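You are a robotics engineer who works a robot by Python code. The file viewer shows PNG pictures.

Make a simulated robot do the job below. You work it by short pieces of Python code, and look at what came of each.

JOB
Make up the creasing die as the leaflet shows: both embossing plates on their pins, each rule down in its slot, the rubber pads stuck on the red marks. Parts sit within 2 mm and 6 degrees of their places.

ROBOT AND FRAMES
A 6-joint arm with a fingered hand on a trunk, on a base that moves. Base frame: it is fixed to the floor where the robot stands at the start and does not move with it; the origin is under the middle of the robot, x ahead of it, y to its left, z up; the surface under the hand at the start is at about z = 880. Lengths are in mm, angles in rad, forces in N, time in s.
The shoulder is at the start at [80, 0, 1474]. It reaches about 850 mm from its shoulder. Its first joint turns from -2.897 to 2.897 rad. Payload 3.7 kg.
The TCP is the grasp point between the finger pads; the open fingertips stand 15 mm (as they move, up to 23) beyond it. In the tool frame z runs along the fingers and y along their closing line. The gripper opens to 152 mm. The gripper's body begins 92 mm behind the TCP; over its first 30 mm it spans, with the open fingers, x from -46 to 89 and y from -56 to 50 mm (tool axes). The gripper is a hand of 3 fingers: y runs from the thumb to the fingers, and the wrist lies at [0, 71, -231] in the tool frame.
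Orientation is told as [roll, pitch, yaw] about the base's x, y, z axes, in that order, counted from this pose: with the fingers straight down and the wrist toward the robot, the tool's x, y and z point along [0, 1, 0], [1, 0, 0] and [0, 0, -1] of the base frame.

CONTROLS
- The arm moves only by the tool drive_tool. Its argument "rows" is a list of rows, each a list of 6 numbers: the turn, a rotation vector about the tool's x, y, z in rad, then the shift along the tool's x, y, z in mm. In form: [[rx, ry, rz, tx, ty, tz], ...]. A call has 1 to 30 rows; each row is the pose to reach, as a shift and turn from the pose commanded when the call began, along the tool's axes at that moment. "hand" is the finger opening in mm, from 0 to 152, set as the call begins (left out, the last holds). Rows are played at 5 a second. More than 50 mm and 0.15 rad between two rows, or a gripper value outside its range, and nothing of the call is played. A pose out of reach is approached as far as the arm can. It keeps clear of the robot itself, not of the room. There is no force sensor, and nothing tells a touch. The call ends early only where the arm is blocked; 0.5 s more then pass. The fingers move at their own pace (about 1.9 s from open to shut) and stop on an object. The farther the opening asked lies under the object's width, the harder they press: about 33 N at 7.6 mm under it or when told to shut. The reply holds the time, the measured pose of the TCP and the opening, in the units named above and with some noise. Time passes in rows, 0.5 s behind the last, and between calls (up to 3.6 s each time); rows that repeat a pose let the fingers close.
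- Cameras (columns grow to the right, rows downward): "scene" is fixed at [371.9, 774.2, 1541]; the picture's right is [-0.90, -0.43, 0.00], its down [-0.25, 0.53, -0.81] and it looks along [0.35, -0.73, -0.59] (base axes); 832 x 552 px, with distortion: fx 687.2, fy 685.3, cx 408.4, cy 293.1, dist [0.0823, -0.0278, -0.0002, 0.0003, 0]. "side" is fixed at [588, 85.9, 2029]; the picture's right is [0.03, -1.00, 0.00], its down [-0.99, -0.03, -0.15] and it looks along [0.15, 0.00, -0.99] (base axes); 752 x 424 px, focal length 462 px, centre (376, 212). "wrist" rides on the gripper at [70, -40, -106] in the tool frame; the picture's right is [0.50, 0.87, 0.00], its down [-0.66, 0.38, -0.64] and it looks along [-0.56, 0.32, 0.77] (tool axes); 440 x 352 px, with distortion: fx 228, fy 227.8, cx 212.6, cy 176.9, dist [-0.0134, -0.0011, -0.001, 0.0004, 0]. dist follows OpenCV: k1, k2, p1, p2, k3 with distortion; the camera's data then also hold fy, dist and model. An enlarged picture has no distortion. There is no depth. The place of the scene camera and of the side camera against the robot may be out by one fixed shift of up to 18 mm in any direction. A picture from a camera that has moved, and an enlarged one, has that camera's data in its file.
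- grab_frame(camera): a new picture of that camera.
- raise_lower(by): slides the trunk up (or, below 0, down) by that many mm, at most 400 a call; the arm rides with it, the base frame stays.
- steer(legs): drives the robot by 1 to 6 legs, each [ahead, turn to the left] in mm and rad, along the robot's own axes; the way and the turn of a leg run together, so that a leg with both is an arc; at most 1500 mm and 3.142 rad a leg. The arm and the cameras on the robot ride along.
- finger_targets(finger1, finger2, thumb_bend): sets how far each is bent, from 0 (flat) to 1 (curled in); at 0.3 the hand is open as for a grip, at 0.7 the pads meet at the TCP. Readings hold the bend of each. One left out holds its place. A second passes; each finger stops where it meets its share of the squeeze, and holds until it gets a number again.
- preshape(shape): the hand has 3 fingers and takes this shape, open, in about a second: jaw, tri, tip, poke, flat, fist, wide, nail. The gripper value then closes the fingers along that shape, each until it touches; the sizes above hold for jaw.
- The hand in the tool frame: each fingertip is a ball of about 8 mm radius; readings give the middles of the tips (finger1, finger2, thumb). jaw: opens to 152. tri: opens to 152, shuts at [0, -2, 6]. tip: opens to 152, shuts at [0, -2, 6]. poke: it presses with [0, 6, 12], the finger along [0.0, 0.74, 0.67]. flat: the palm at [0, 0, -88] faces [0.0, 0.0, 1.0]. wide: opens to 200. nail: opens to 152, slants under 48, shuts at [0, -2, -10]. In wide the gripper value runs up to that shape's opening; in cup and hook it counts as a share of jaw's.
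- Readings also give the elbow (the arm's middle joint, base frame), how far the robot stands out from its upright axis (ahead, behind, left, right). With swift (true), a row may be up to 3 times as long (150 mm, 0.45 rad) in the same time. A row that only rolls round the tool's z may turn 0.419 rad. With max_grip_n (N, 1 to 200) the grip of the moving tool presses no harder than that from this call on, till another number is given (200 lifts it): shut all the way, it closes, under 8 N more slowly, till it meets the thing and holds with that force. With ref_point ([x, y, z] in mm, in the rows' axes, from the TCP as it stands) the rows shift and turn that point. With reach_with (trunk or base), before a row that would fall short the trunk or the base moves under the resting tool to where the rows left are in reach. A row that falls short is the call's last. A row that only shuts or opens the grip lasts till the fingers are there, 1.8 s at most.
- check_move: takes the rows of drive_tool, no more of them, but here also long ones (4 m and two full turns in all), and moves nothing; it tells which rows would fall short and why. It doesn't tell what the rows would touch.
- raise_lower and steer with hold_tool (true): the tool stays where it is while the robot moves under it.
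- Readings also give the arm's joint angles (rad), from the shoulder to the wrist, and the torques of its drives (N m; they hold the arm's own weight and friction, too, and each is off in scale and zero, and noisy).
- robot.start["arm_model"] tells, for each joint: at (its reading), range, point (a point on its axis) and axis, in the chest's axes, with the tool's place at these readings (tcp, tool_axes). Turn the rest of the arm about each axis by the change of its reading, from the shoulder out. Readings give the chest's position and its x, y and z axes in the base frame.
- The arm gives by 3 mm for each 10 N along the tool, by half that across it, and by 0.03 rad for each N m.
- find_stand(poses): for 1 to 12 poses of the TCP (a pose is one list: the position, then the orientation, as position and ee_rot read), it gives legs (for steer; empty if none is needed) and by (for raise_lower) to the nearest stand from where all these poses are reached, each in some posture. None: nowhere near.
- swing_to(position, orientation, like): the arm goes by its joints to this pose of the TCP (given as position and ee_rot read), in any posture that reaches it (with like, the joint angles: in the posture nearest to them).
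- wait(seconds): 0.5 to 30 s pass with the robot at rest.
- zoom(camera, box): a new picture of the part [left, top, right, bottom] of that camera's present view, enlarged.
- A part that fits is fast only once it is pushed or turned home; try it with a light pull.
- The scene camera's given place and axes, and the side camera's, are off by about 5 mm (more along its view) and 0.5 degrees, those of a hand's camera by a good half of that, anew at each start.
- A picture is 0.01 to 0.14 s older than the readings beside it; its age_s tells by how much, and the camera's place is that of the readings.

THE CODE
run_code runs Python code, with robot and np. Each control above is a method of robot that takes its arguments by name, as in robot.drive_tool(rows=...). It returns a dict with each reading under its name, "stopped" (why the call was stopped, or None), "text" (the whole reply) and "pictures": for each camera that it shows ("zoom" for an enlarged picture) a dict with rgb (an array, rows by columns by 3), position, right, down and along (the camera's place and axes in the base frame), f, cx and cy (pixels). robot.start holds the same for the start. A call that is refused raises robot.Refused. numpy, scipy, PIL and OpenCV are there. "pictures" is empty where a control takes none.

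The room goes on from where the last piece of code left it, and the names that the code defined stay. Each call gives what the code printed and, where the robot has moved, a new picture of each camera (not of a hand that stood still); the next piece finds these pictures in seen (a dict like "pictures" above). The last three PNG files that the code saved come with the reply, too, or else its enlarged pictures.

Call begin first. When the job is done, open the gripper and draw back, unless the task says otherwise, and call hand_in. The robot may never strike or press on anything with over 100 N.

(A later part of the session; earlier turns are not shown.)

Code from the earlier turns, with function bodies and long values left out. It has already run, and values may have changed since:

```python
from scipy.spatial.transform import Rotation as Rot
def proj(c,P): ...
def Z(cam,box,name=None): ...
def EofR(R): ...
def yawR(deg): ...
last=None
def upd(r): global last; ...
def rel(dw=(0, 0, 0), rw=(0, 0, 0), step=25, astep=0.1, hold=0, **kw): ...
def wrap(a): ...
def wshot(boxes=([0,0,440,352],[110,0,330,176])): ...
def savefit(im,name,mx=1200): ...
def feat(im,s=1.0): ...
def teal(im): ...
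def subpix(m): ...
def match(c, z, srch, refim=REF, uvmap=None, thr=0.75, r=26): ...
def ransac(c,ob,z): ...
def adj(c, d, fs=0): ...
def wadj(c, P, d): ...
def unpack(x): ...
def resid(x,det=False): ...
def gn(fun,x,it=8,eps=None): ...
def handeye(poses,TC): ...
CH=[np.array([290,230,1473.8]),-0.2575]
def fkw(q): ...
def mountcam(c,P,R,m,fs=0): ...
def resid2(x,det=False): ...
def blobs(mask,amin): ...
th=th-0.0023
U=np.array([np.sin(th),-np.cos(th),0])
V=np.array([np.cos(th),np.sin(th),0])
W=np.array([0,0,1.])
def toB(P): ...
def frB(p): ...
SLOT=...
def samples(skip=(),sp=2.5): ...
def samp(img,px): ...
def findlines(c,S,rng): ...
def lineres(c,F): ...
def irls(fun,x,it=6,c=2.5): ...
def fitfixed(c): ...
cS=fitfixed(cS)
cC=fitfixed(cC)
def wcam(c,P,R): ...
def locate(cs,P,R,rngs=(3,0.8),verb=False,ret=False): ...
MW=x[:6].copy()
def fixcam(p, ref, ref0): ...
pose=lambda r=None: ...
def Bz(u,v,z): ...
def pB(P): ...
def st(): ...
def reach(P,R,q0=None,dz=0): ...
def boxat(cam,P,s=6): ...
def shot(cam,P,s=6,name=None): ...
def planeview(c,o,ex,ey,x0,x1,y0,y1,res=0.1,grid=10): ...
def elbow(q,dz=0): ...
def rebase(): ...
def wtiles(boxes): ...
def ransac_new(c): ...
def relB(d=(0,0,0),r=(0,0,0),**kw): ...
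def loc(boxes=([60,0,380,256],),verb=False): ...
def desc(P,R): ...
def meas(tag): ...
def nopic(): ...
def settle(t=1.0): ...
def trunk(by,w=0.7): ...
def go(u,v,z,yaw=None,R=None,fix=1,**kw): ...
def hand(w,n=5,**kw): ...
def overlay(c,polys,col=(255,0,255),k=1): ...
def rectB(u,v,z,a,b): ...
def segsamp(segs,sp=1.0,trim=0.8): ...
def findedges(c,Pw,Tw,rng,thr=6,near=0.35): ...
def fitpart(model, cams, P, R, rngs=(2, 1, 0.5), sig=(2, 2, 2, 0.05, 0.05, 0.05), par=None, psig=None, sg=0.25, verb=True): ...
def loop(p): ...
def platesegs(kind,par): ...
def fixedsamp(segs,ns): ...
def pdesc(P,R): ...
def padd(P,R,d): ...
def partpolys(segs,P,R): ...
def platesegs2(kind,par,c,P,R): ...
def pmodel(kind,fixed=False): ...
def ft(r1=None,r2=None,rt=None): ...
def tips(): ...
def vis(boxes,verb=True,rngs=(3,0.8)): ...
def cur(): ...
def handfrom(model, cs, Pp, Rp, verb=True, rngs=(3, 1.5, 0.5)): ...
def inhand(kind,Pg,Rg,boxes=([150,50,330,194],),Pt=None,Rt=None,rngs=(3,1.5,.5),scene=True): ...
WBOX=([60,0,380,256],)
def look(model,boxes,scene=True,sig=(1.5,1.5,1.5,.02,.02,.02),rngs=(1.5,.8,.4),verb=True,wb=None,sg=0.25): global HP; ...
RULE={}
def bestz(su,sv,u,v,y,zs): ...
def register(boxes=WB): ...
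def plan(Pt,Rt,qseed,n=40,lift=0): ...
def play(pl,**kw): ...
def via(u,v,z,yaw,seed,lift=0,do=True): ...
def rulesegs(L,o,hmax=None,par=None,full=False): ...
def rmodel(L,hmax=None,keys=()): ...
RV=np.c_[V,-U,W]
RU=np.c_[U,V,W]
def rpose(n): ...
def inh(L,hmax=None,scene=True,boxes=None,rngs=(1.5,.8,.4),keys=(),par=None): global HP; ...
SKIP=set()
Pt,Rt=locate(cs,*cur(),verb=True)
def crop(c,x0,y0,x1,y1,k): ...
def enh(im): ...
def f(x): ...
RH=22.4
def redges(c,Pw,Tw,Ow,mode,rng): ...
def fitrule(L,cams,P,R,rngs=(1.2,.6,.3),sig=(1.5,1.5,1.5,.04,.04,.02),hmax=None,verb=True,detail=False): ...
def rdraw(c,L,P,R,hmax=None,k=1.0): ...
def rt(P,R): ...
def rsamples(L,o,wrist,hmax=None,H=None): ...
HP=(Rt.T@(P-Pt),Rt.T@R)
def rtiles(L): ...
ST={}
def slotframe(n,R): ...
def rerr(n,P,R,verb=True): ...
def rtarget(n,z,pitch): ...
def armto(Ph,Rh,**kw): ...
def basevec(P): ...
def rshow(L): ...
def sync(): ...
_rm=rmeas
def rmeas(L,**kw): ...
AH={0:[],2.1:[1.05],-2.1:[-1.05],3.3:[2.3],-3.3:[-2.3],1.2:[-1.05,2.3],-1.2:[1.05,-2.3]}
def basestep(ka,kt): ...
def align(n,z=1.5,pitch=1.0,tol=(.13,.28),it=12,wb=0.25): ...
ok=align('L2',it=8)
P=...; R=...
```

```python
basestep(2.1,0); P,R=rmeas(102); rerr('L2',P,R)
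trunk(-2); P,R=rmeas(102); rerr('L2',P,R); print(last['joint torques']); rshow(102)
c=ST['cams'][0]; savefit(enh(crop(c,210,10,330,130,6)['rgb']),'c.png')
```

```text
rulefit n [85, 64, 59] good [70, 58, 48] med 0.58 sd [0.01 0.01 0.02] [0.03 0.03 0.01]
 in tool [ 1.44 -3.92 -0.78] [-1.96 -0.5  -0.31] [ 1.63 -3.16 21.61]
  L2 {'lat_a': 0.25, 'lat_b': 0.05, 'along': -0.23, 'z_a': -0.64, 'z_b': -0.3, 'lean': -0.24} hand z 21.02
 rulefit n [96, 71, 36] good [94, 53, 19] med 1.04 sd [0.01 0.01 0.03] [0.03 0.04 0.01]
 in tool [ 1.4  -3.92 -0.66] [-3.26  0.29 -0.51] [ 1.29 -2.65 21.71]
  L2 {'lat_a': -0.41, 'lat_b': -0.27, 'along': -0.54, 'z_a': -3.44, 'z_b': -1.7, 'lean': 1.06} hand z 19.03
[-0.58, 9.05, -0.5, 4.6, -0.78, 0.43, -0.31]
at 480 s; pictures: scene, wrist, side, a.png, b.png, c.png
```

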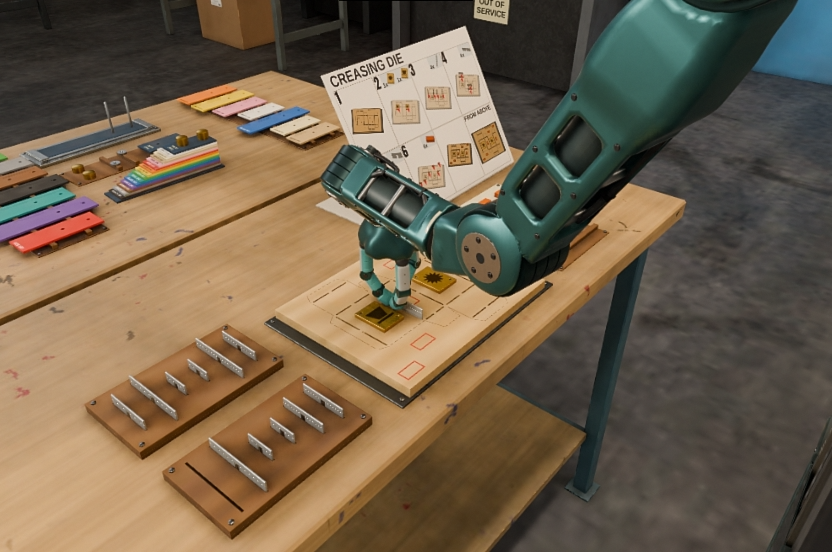

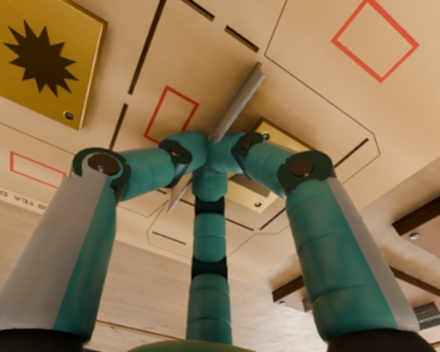

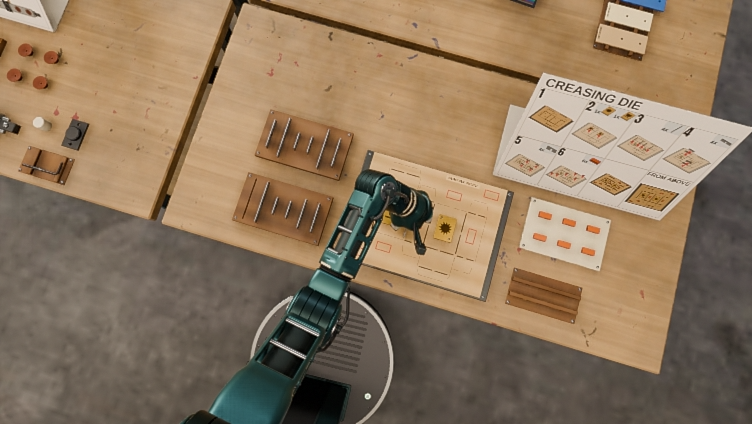

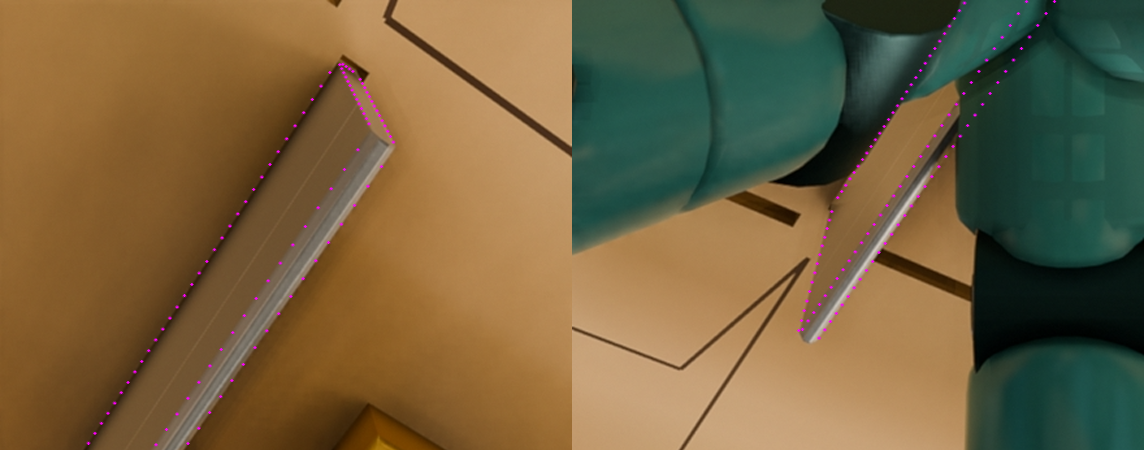

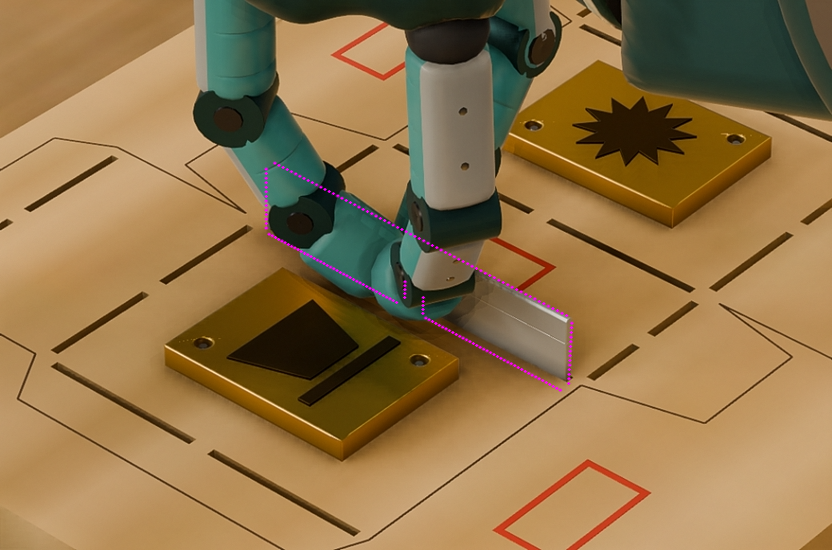

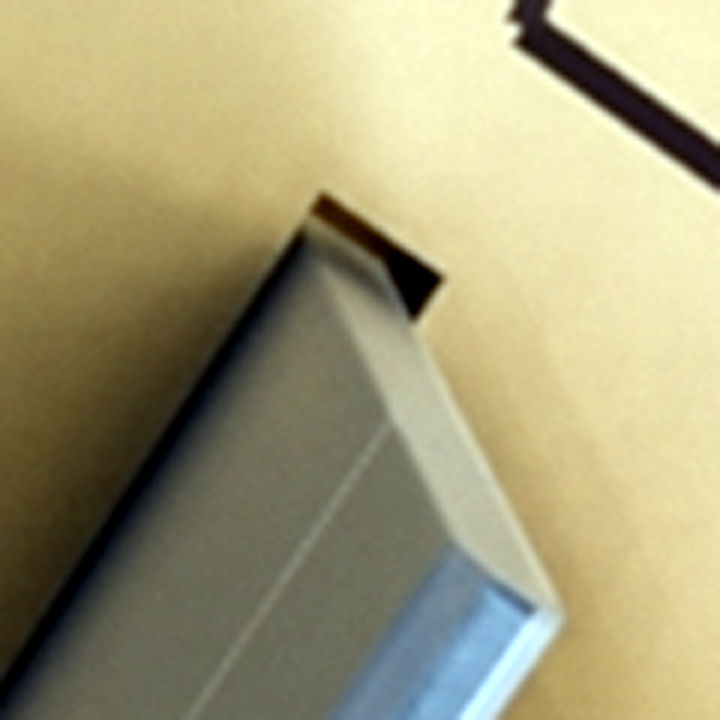

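```python
trunk(-1.6); P,R=rmeas(102,hmax=15); rerr('L2',P,R)
hand(10,n=4); print(tips())
cs=wtiles(WBOX); Pt,Rt=locate(cs,*cur()); print(desc(Pt,Rt))
shot('scene',Bz(-50,0,8),name='b.png'); Z('wrist',[140,40,320,184],'a.png');
```

```text
rulefit n [63, 57, 37] good [63, 55, 33] med 0.85 sd [0.01 0.01 0.03] [0.1  0.06 0.01]
 in tool [ 1.46 -3.84 -0.37] [-1.8  -0.07 -0.37] [ 1.49 -3.13 22.02]
  L2 {'lat_a': 0.24, 'lat_b': 0.13, 'along': -0.36, 'z_a': -4.65, 'z_b': -3.56, 'lean': -0.4} hand z 17.79
[(12.7, 6.2), (12.4, 5.0), (12.7, 6.4)]
uvz [-53.83   1.55  17.92] yaw 90.40 tilt [2.21 0.7 ]
at 483 s; pictures: scene, wrist, side, b.png, a.png
```

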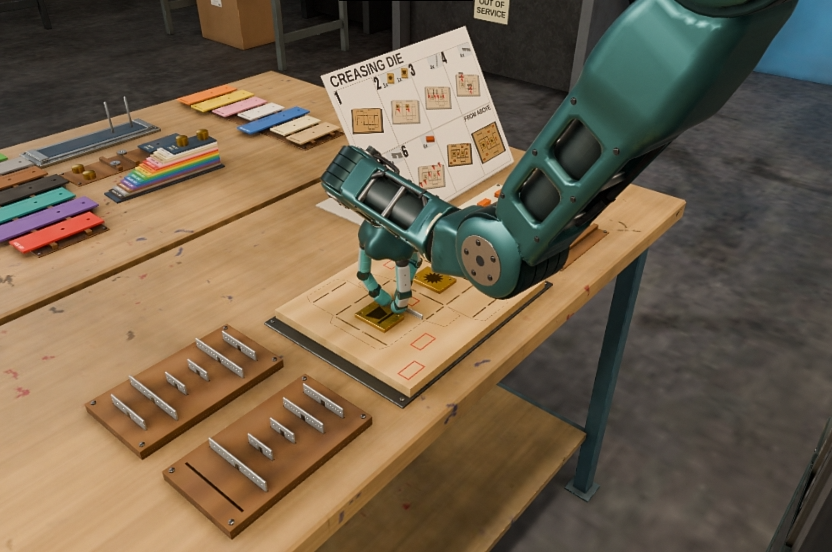

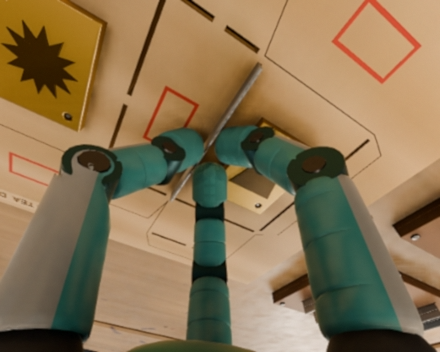

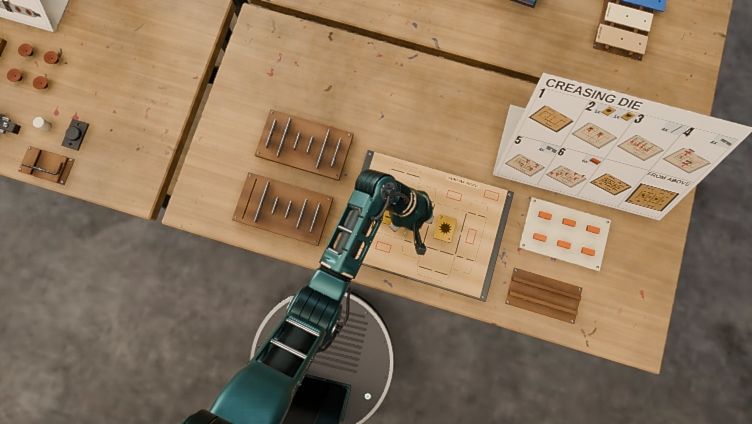

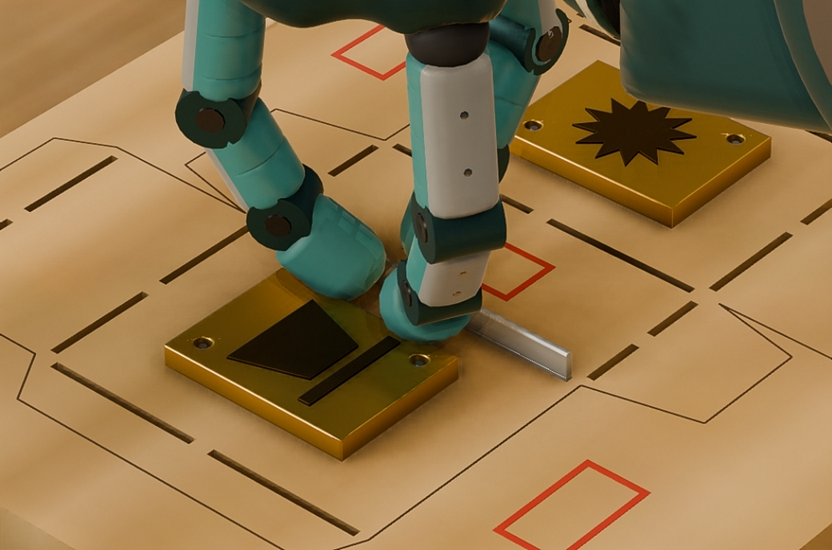

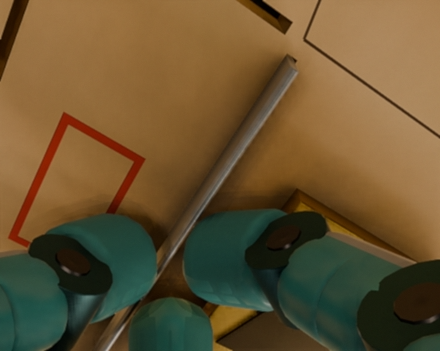

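```python
def seated(n,z0=8.0,verb=True,wrist=True,draw=True):
    global Pt,Rt
    u,v,ax,L=SLOT[n]; Rs=RV if ax=='v' else RU; cams=[]
    cs=wtiles(WBOX); Pt,Rt=locate(cs,*cur(),rngs=(2.5,.7))
    cw=mountcam(dict(robot.start['pictures']['wrist']),Pt,Rt,MW); bx=[]
    for e in (-1,1):
        x,y=proj(cw,Bz(u,v,5)+e*(L/2-10)*Rs[:,0])[0]; x=min(max(x,45),395); y=min(max(y,36),316); bx.append([x-45,y-36,x+45,y+36])
    cams=[wcam(c,Pt,Rt) for c in wtiles(bx)]+[shot('scene',Bz(u,v,5))]
    o=[fitrule(L,cams,Bz(u,v,z),Rs,rngs=(1,.5,.3),sig=(.2,.2,1.5,.02,.02,.003),hmax=7.5,verb=False) for z in (z0-1,z0,z0+1.5)]
    P,R,g_,Es=max(o,key=lambda a:a[2]); za,zb_=[pB(P+e*L/2*R[:,0])[2] for e in (-1,1)]
    print(' seated',n,np.round(pB(P),2),'ends %.2f %.2f'%(za,zb_),'good',g_,[a[2] for a in o])
    if draw: savefit(np.hstack([rdraw(cams[0],L,P,R,7.5,k=1.3)[:450],rdraw(cams[1],L,P,R,7.5,k=1.3)[:450]]),'a.png'); savefit(rdraw(cams[2],L,P,R,7.5),'b.png')
    return P,R
SKIP.add('L2')
relB((0,0,16),step=6); settle(); go(-40,0,34,90); P,R=seated('L2')
```

```text
seated L2 [-49.79   0.1    8.33] ends 8.34 8.33 good 172 [170, 170, 172]
at 488 s; pictures: scene, wrist, side, a.png, b.png
```

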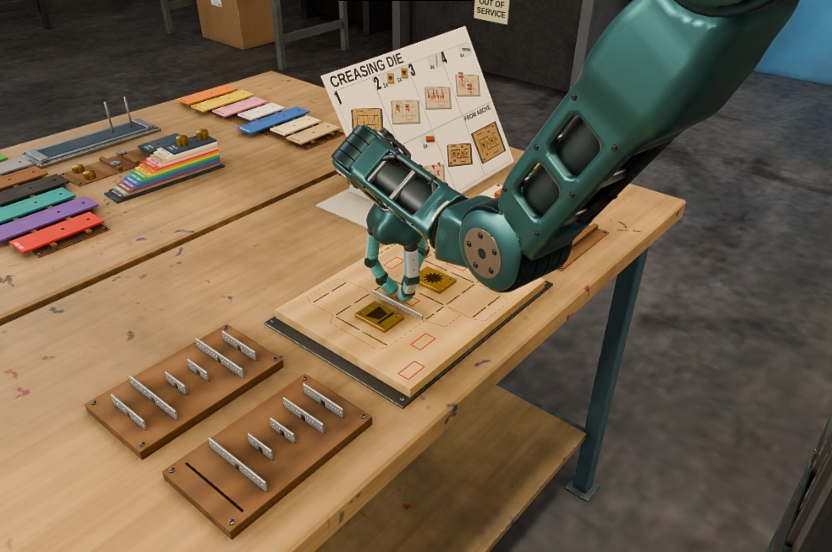

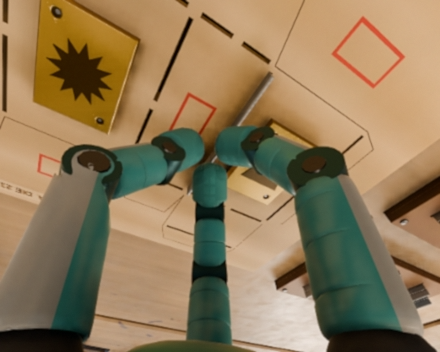

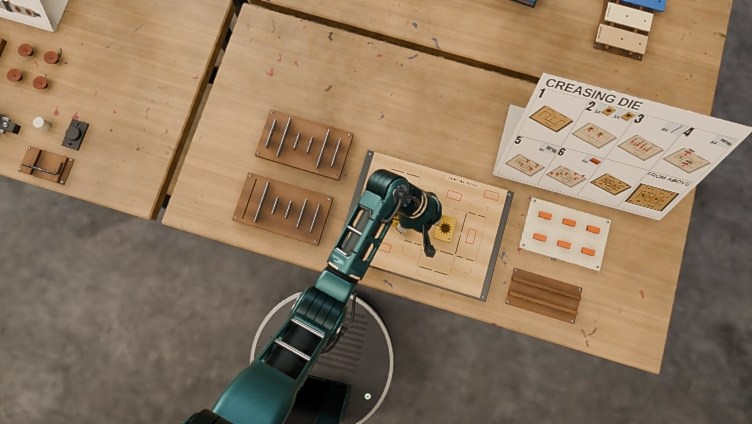

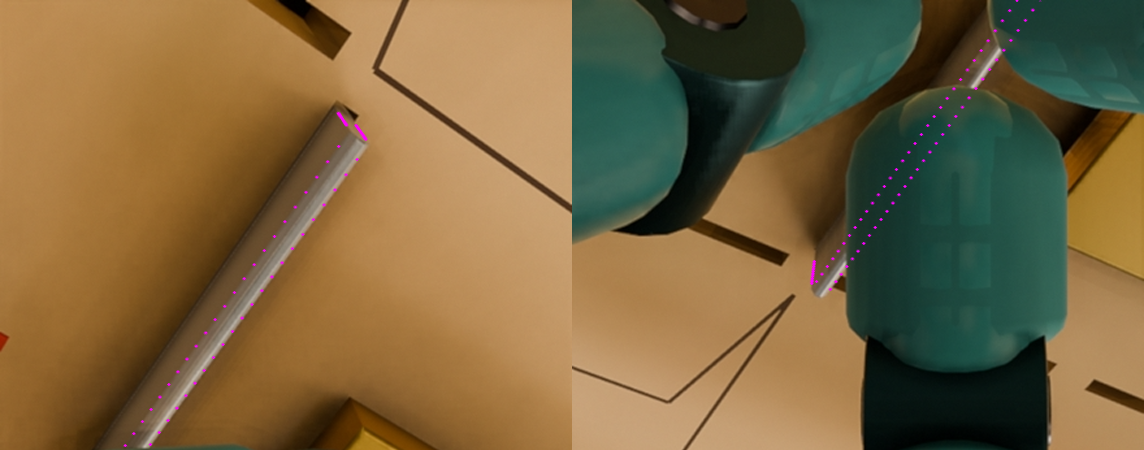

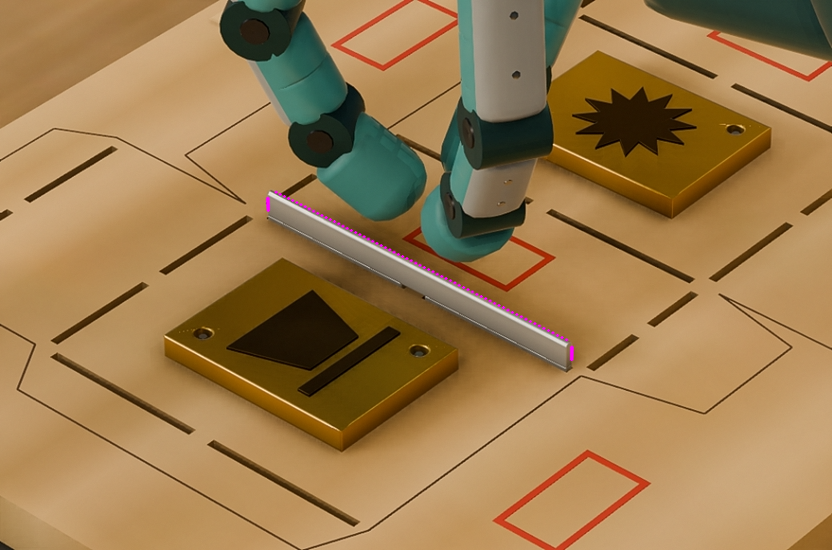

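```python
def press(n,over=6,top=8.3):
    global Pt,Rt
    u,v,ax,L=SLOT[n]; Pn,Rn=cur(); y=Rn[:,1].copy(); y[2]=0; y/=np.linalg.norm(y)
    tg=Bz(u,v,top+15.3+4)-7.5*y; rel(tg-Pt,step=6); settle(.8); Pt,Rt,cs=loc(); e=tg-Pt
    rel([e[0],e[1],e[2]-4-over],step=3); settle(1.0); Pt,Rt,cs=loc(); print(' press',desc(Pt,Rt),tips(),last['joint torques'])
    relB((0,0,over+10),step=6); settle(.8)
press('L2'); P,R=seated('L2')
```

```text
press uvz [-42.62  -0.56  22.16] yaw 90.43 tilt [0.06 0.12] [(12.5, 4.8), (11.8, 6.6), (12.7, 6.4)] [-1.05, 4.85, -0.19, 2.12, -0.17, 0.48, -0.14]
 seated L2 [-49.83   0.18   8.34] ends 8.37 8.31 good 198 [195, 197, 198]
at 494 s; pictures: scene, wrist, side, a.png, b.png
```

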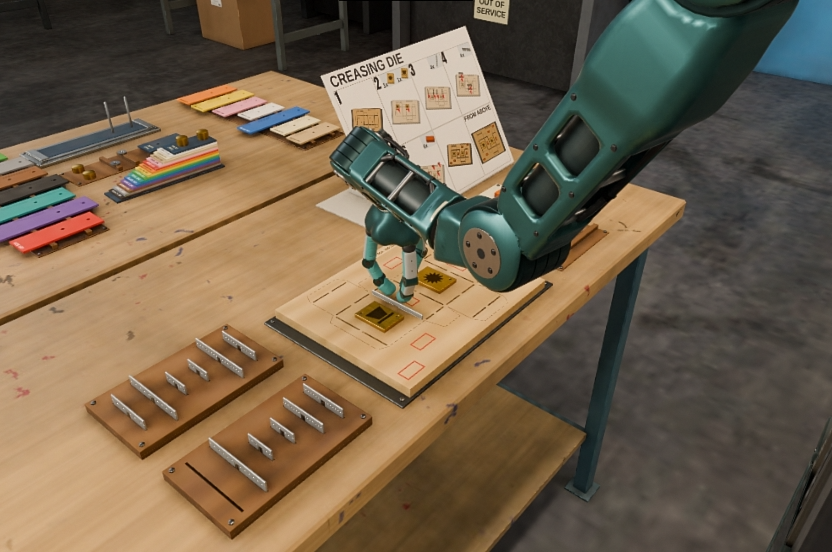

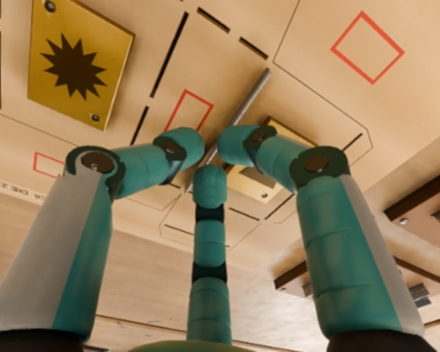

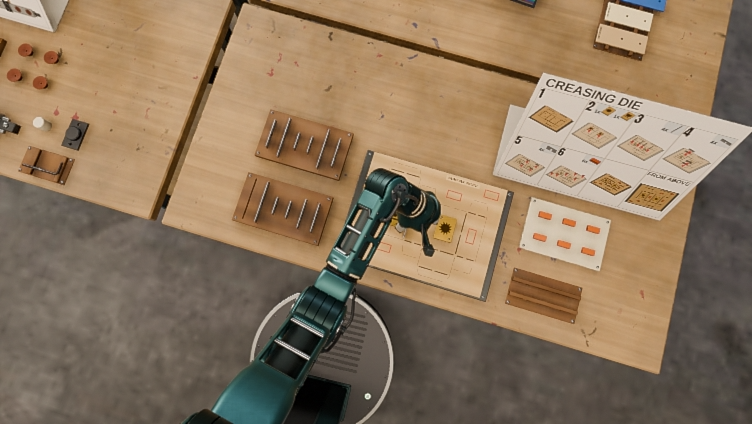

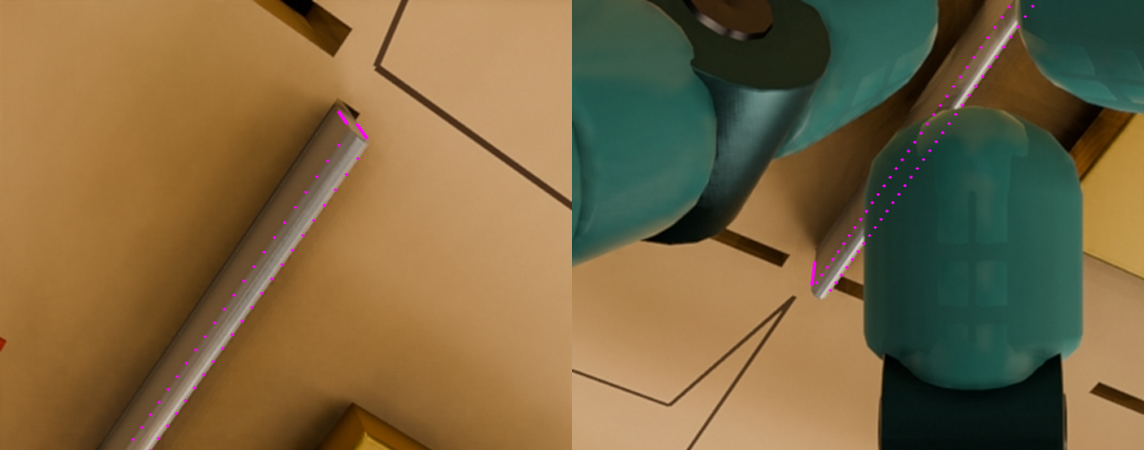

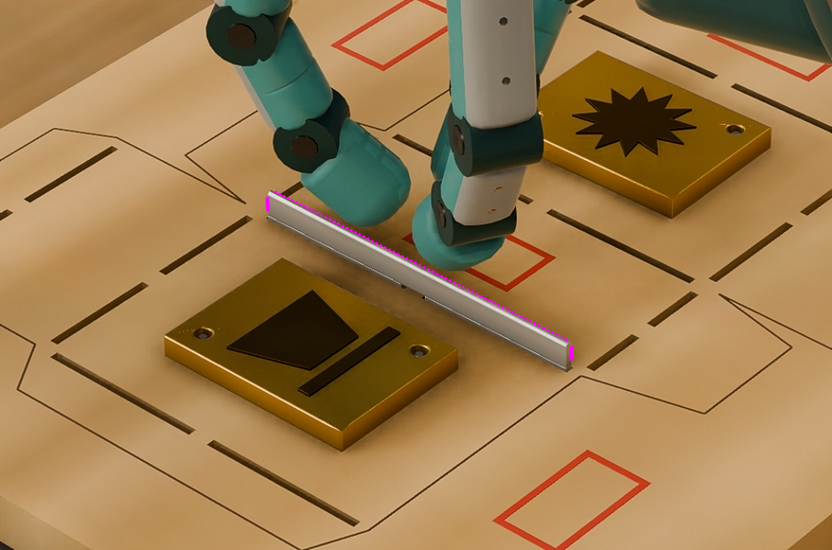

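```python
print([np.round(pB(fitrule(RULE[n][2],[cS,cC],*rpose(n),rngs=(.8,.4,.3),hmax=14,verb=False,sig=(1,1,1,.0001,.02,.01))[0]),2).tolist() for n in ('N2','N4','F2','F5')])
def trunk_to(z):
    by=z-last['chest position'][2]
    if abs(by)>8: upd(robot.raise_lower(by=float(by),hold_tool=True)); settle(.8)
def rackhand(n,verb=True,rngs=(2,1,.5,.3)):
    u,v,L=RULE[n]; Pp,Rp=Bz(u,v,RTOP),RV; P0,R0_=cur()
    cw=mountcam(dict(robot.start['pictures']['wrist']),P0,R0_,MW); px=proj(cw,np.array([Pp+e*L/2*V+z*W for e in(-1,1) for z in (0,-15)])); c_=(px.min(0)+px.max(0))/2; wd=max(np.ptp(px[:,0])+24,(np.ptp(px[:,1])+24)*1.25)
    cs=wtiles(([c_[0]-wd/2,c_[1]-wd*.4,c_[0]+wd/2,c_[1]+wd*.4],)); cams=[wcam(c,P0,R0_) for c in cs]
    o=[fitrule(L,cams,Pp+dv*V+du*U,Rp,rngs=rngs[1:],sig=(2,2,1.0,.002,.01,.004),hmax=14,verb=False) for dv in (-1.5,0,1.5) for du in (-1,0,1)]
    P,R,g_,Es=max(o,key=lambda a:a[2]); Ph=P0-(P-Pp)
    if verb: print('  hand',np.round(pB(Ph),2),'cur',np.round(pB(P0),2),'good',g_)
    ST['rack']=(wcam(cs[0],Ph,R0_),L,Pp,Rp); return Ph,R0_,g_
RTOP=9.9
def pick(n,zg=13.0,force=20):
    global HP
    u,v,L=RULE[n]; tg=np.array([u+3.4,v,zg])
    go(u+3.4,v,36,-90,hand=13); Ph,Rh,g_=rackhand(n); assert g_>25 and np.abs(Ph-cur()[0]).max()<3.5
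    relB(tg+[0,0,15]-pB(Ph),step=6); settle()
    for i in range(4):
        Ph,Rh,g_=rackhand(n); e=tg-pB(Ph)
        if abs(e[0])<.6 and abs(e[1])<1.0: break
        relB((e[0],e[1],0)); settle()
    assert abs(e[0])<1.0 and g_>25
    trunk(e[2]); Ph,Rh,g_=rackhand(n); e=tg-pB(Ph); assert np.abs(e).max()<1.8,e
    savefit(rdraw(*ST['rack'],14,k=1.5),'a.png')
    hand(0,n=6,max_grip_n=force); print(tips())
    HP=(Rh.T@(Bz(u,v,RTOP)-Ph)-[0,0,1.0],Rh.T@RV)
    trunk(10); relB((0,0,22),step=8); settle(); print(tips())
go(-70,-10,75,90,fix=0); via(-350,-40,70,-90,-90,lift=20)
pick('N2'); print(HP[0]); shot('scene',cur()[0],name='b.png');
```

```text
[[-404.08, -65.06, 10.81], [-336.12, -65.07, 10.72], [-404.13, 104.78, 10.68], [-302.19, 104.77, 10.69]]
plan: margin 0.21 max tilt 50.0 end [-0.15  0.29  0.    1.6   0.68 -1.68  1.93]
  hand [-400.29  -64.56   34.98] cur [-400.8   -64.8    35.64] good 72
  hand [-399.63  -65.67   27.99] cur [-399.52  -65.58   28.24] good 69
  hand [-400.3   -64.88   27.95] cur [-400.68  -64.91   29.11] good 74
  hand [-400.28  -65.07   12.48] cur [-400.5   -65.29   12.57] good 67
[(6.1, 4.7), (6.8, 5.4), (9.6, 6.2)]
[(6.1, 4.7), (6.8, 5.4), (9.6, 6.2)]
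[ 0.0458 -3.7176  1.5851]
at 520 s; pictures: scene, wrist, side, a.png, b.png
```

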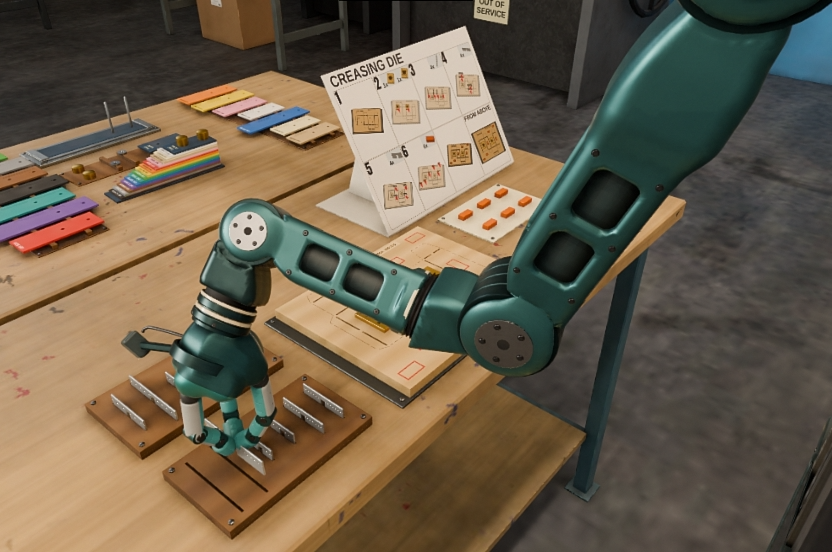

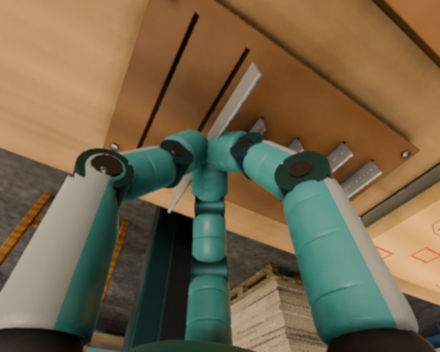

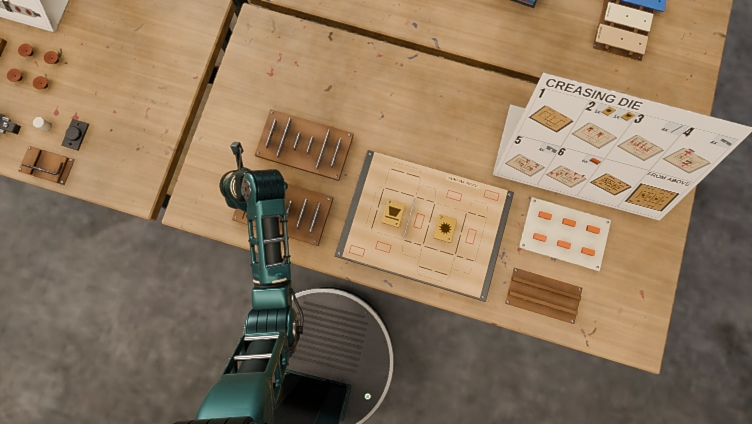

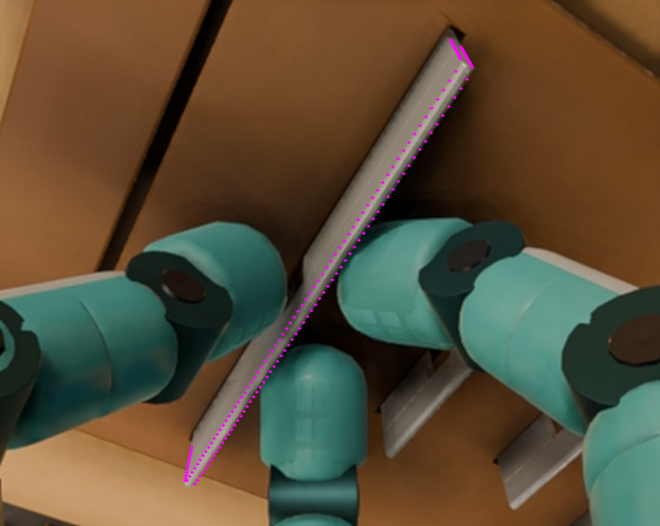

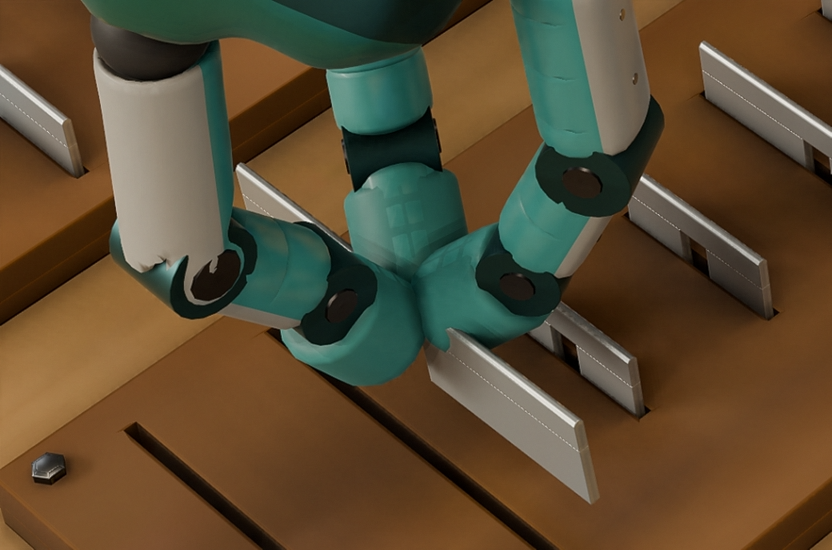

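```python
RTOP=10.7
def above(n,yaw,z=42):
    u,v,ax,L=SLOT[n]; R=yawR(yaw); p=pB(Bz(u,v,0)-R@HP[0]); go(p[0],p[1],z,yaw)
    P,R=rmeas(L,multi=True); rerr(n,P,R)
    armto(*rtarget(n,6,1.0),step=8); P,R=rmeas(L); rerr(n,P,R); rshow(L)
go(-370,-40,80,-90,fix=0); via(-70,-10,80,90,90,lift=25); above('L3',90)
print(align('L3',tol=(.12,.22))); P,R=rmeas(102); rerr('L3',P,R); rshow(102)
```

```text
plan: margin 0.17 max tilt 51.5 end [ 0.2   0.37  0.    1.53 -0.7  -1.74 -1.89]
 multi [210, 208, 208, 208, 208]
 rulefit n [99, 60, 95] good [97, 58, 54] med 0.71 sd [0.01 0.01 0.01] [0.03 0.02 0.01]
 in tool [ 0.15 -3.12  1.97] [-0.89  1.01  0.04] [-0.24 -2.78 24.37]
  L3 {'lat_a': -2.18, 'lat_b': -2.25, 'along': -0.71, 'z_a': 17.68, 'z_b': 18.82, 'lean': 0.82} hand z 42.61
 rulefit n [101, 60, 103] good [100, 54, 73] med 0.73 sd [0.01 0.01 0.01] [0.03 0.02 0.01]
 in tool [ 0.18 -3.17  1.86] [-0.81  0.73  0.13] [-0.11 -2.85 24.26]
  L3 {'lat_a': 0.1, 'lat_b': -0.19, 'along': 0.94, 'z_a': 4.93, 'z_b': 6.61, 'lean': 0.12} hand z 29.99
  L3 {'lat_a': 0.1, 'lat_b': -0.19, 'along': 0.93, 'z_a': 4.93, 'z_b': 6.61, 'lean': 0.12} hand z 29.99
   arm
  L3 {'lat_a': 0.59, 'lat_b': 0.34, 'along': -0.61, 'z_a': 2.13, 'z_b': 4.3, 'lean': -0.24} hand z 27.41
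   arm
  L3 {'lat_a': 0.6, 'lat_b': 0.35, 'along': -0.62, 'z_a': 2.08, 'z_b': 4.23, 'lean': -0.24} hand z 27.35
   arm
  L3 {'lat_a': -0.05, 'lat_b': -0.31, 'along': -0.01, 'z_a': 1.32, 'z_b': 3.44, 'lean': -0.23} hand z 26.58
True
 rulefit n [101, 60, 98] good [98, 52, 68] med 0.79 sd [0.01 0.01 0.01] [0.03 0.02 0.01]
 in tool [ 0.2  -3.14  1.97] [-0.86  1.07  0.05] [-0.21 -2.81 24.37]
  L3 {'lat_a': -0.17, 'lat_b': -0.29, 'along': -0.12, 'z_a': 0.91, 'z_b': 3.63, 'lean': -0.18} hand z 26.58
at 544 s; pictures: scene, wrist, side, a.png, b.png
```

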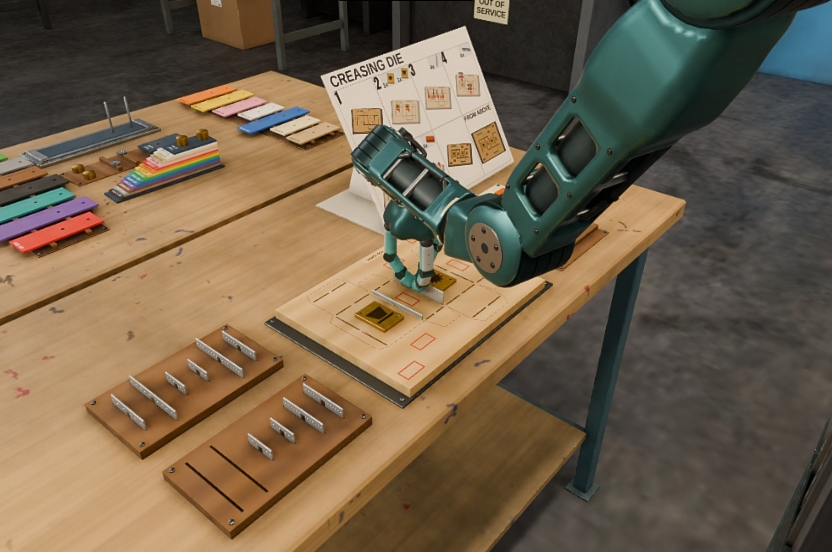

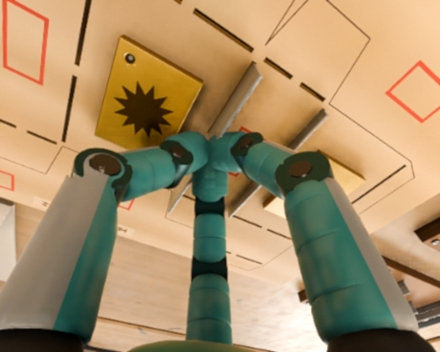

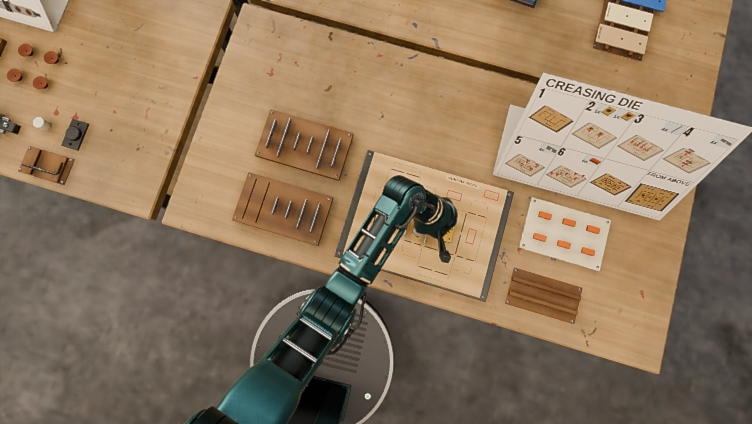

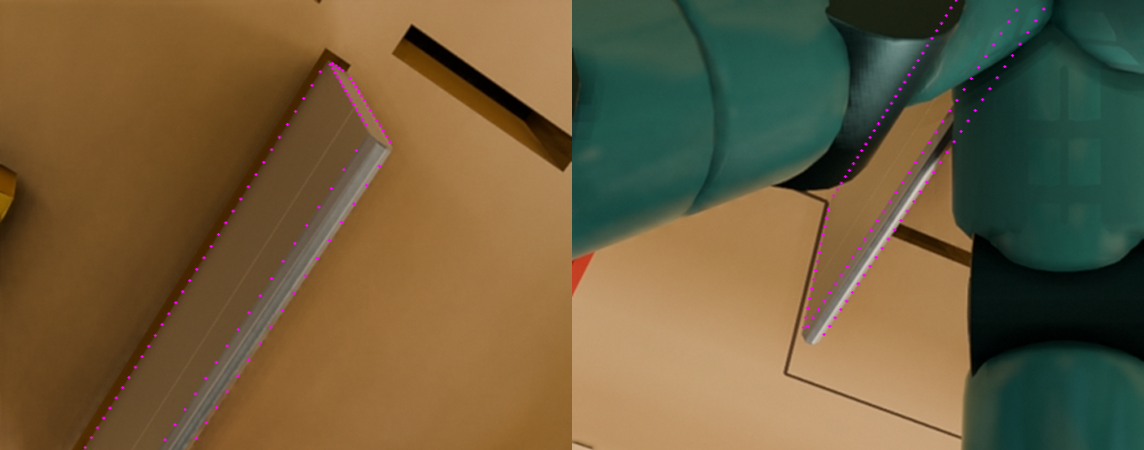

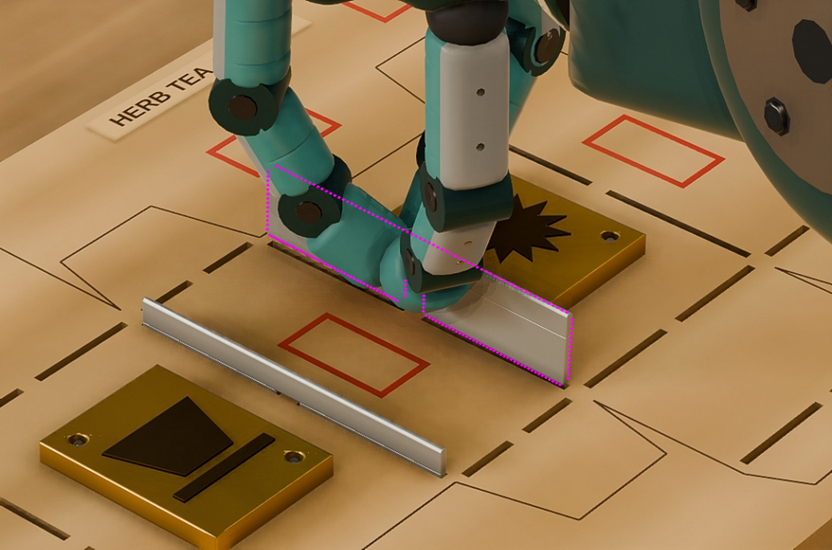

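```python
def lower(n,depth=3.0):
    L=SLOT[n][3]; E=rerr(n,ST['P'],ST['R'],False); z0=pB(Pt)[2]; by=-(min(E['z_a'],E['z_b'])+depth); trunk(by)
    P,R=rmeas(L,hmax=15,rngs=(1.2,.6,.3)); E=rerr(n,P,R); print('   hand short by %.2f'%(pB(Pt)[2]-z0-by)); return E
E=lower('L3',3.5); rshow(102)
```

```text
rulefit n [63, 58, 41] good [62, 52, 40] med 0.66 sd [0.01 0.01 0.03] [0.12 0.07 0.01]
 in tool [ 0.17 -3.24  1.67] [-0.78  0.36  0.13] [ 0.03 -2.94 24.07]
  L3 {'lat_a': 0.01, 'lat_b': -0.23, 'along': 0.24, 'z_a': -2.89, 'z_b': -1.44, 'lean': -0.26} hand z 21.85
   hand short by -0.32
at 545 s; pictures: scene, wrist, side, a.png, b.png
```

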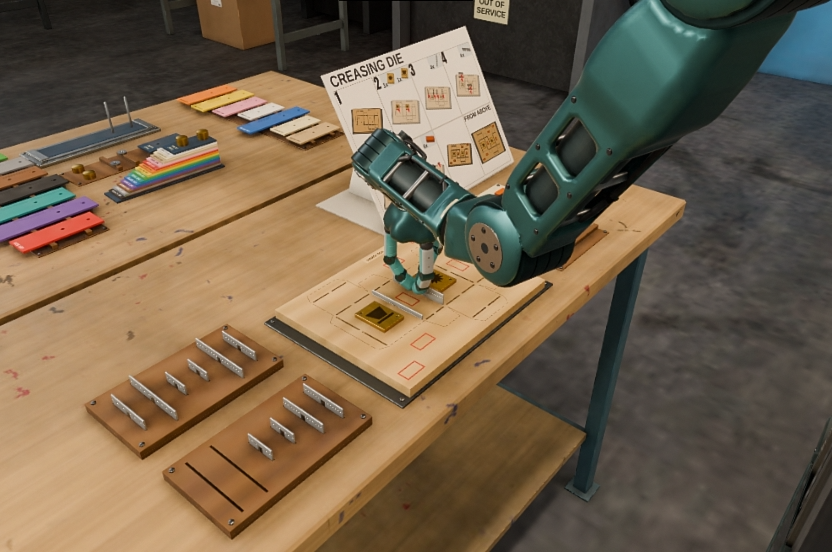

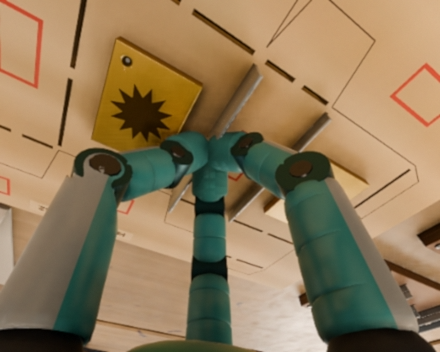

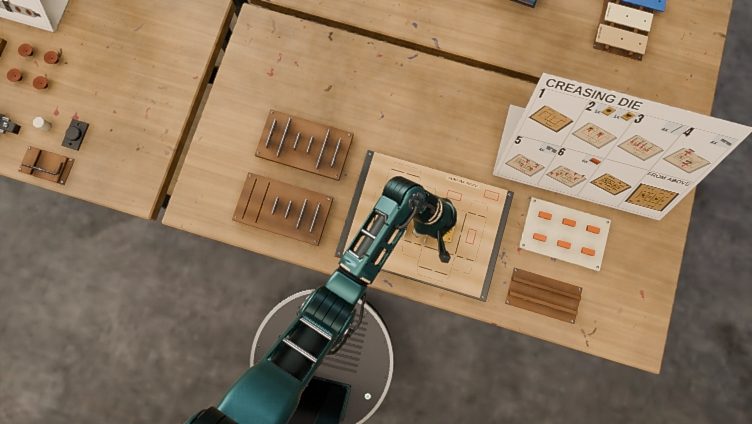

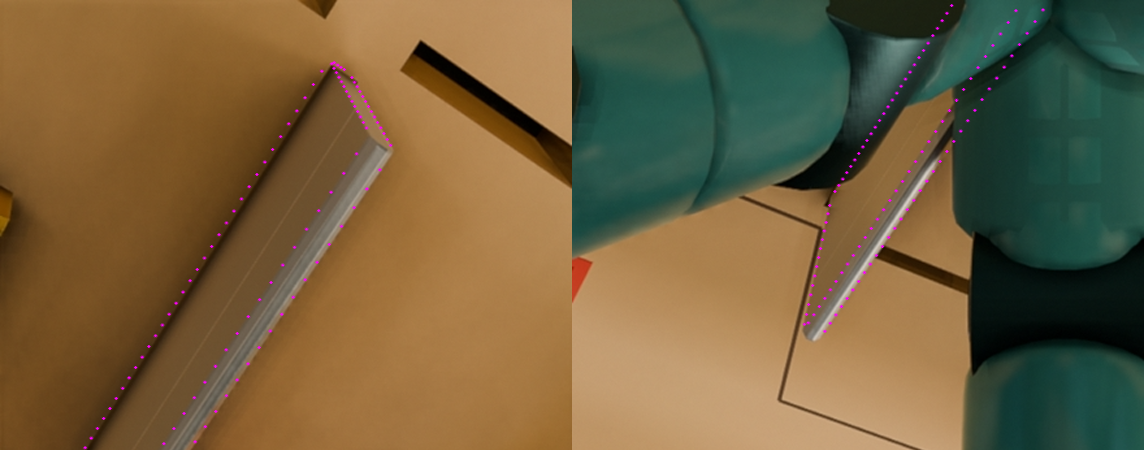

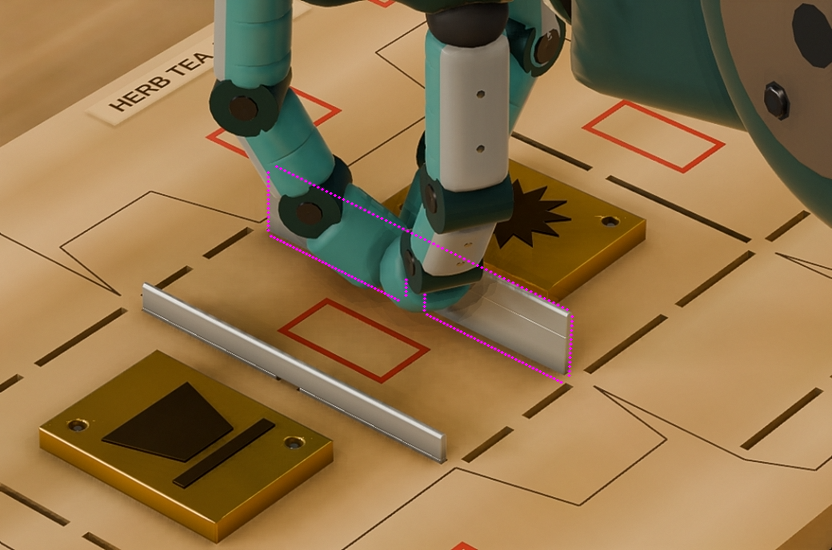

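```python
def finish(n,zh):
    global Pt,Rt
    L=SLOT[n][3]; by=zh-pB(Pt)[2]
    if by<-0.9: trunk(by)
    P,R=rmeas(L,hmax=14,rngs=(1.2,.6,.3),verb=False); E=rerr(n,P,R)
    assert max(E['z_a'],E['z_b'])<-2.0,'not deep enough'
    hand(10,n=4); SKIP.add(n); relB((0,0,17),step=6); settle(.8)
    u,v,ax,L=SLOT[n]; yaw=round(np.degrees(wrap(EofR(cur()[1])[2]-th))/30)*30; p=pB(Bz(u,v,0)-7.5*yawR(yaw)[:,1]); go(p[0],p[1],37,yaw,fix=0)
    P,R=seated(n); assert pB(P)[2]<9.5,'not down'
    press(n); P,R=seated(n)
finish('L3',19.8)
go(-70,-10,75,90,fix=0); via(-350,0,70,-90,-90,lift=20); trunk_to(1400); pick('F2',zg=13.8); print(HP[0]); shot('scene',cur()[0],name='c.png');
```

```text
L3 {'lat_a': -0.02, 'lat_b': -0.31, 'along': 0.38, 'z_a': -4.5, 'z_b': -2.92, 'lean': 0.01} hand z 20.28
 seated L3 [ 0.04 -0.02  8.34] ends 8.41 8.27 good 194 [194, 194, 194]
 press uvz [ 7.24  2.44 21.92] yaw 89.98 tilt [ 0.06 -0.12] [(11.5, 4.7), (11.6, 5.2), (13.5, 6.1)] [-1.48, 4.79, -0.81, 2.52, 0.21, 0.48, -0.15]
 seated L3 [0.04 0.1  8.32] ends 8.47 8.17 good 163 [163, 163, 163]
plan: margin 0.19 max tilt 49.9 end [-0.13  0.41  0.    1.44  0.69 -1.66  1.9 ]
Traceback (most recent call last):
  File "code82", line 12, in <module>
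    go(-70,-10,75,90,fix=0); via(-350,0,70,-90,-90,lift=20); trunk_to(1400); pick('F2',zg=13.8); print(HP[0]); shot('scene',cur()[0],name='c.png');
                                                                             ~~~~^^^^^^^^^^^^^^
  File "code79", line 17, in pick
    go(u+3.4,v,36,-90,hand=13); Ph,Rh,g_=rackhand(n); assert g_>25 and np.abs(Ph-cur()[0]).max()<3.5
    ~~^^^^^^^^^^^^^^^^^^^^^^^^
  File "code39", line 8, in go
    if not ok: raise Exception('unreachable %s'%q)
               ^^^^^^^^^^^^^^^^^^^^^^^^^^^^^^^^^^^
Exception: unreachable [-0.1851  1.0573  0.      0.0349  0.7786 -1.0478  1.4367]
at 573 s; pictures: scene, wrist, side, a.png, b.png
```

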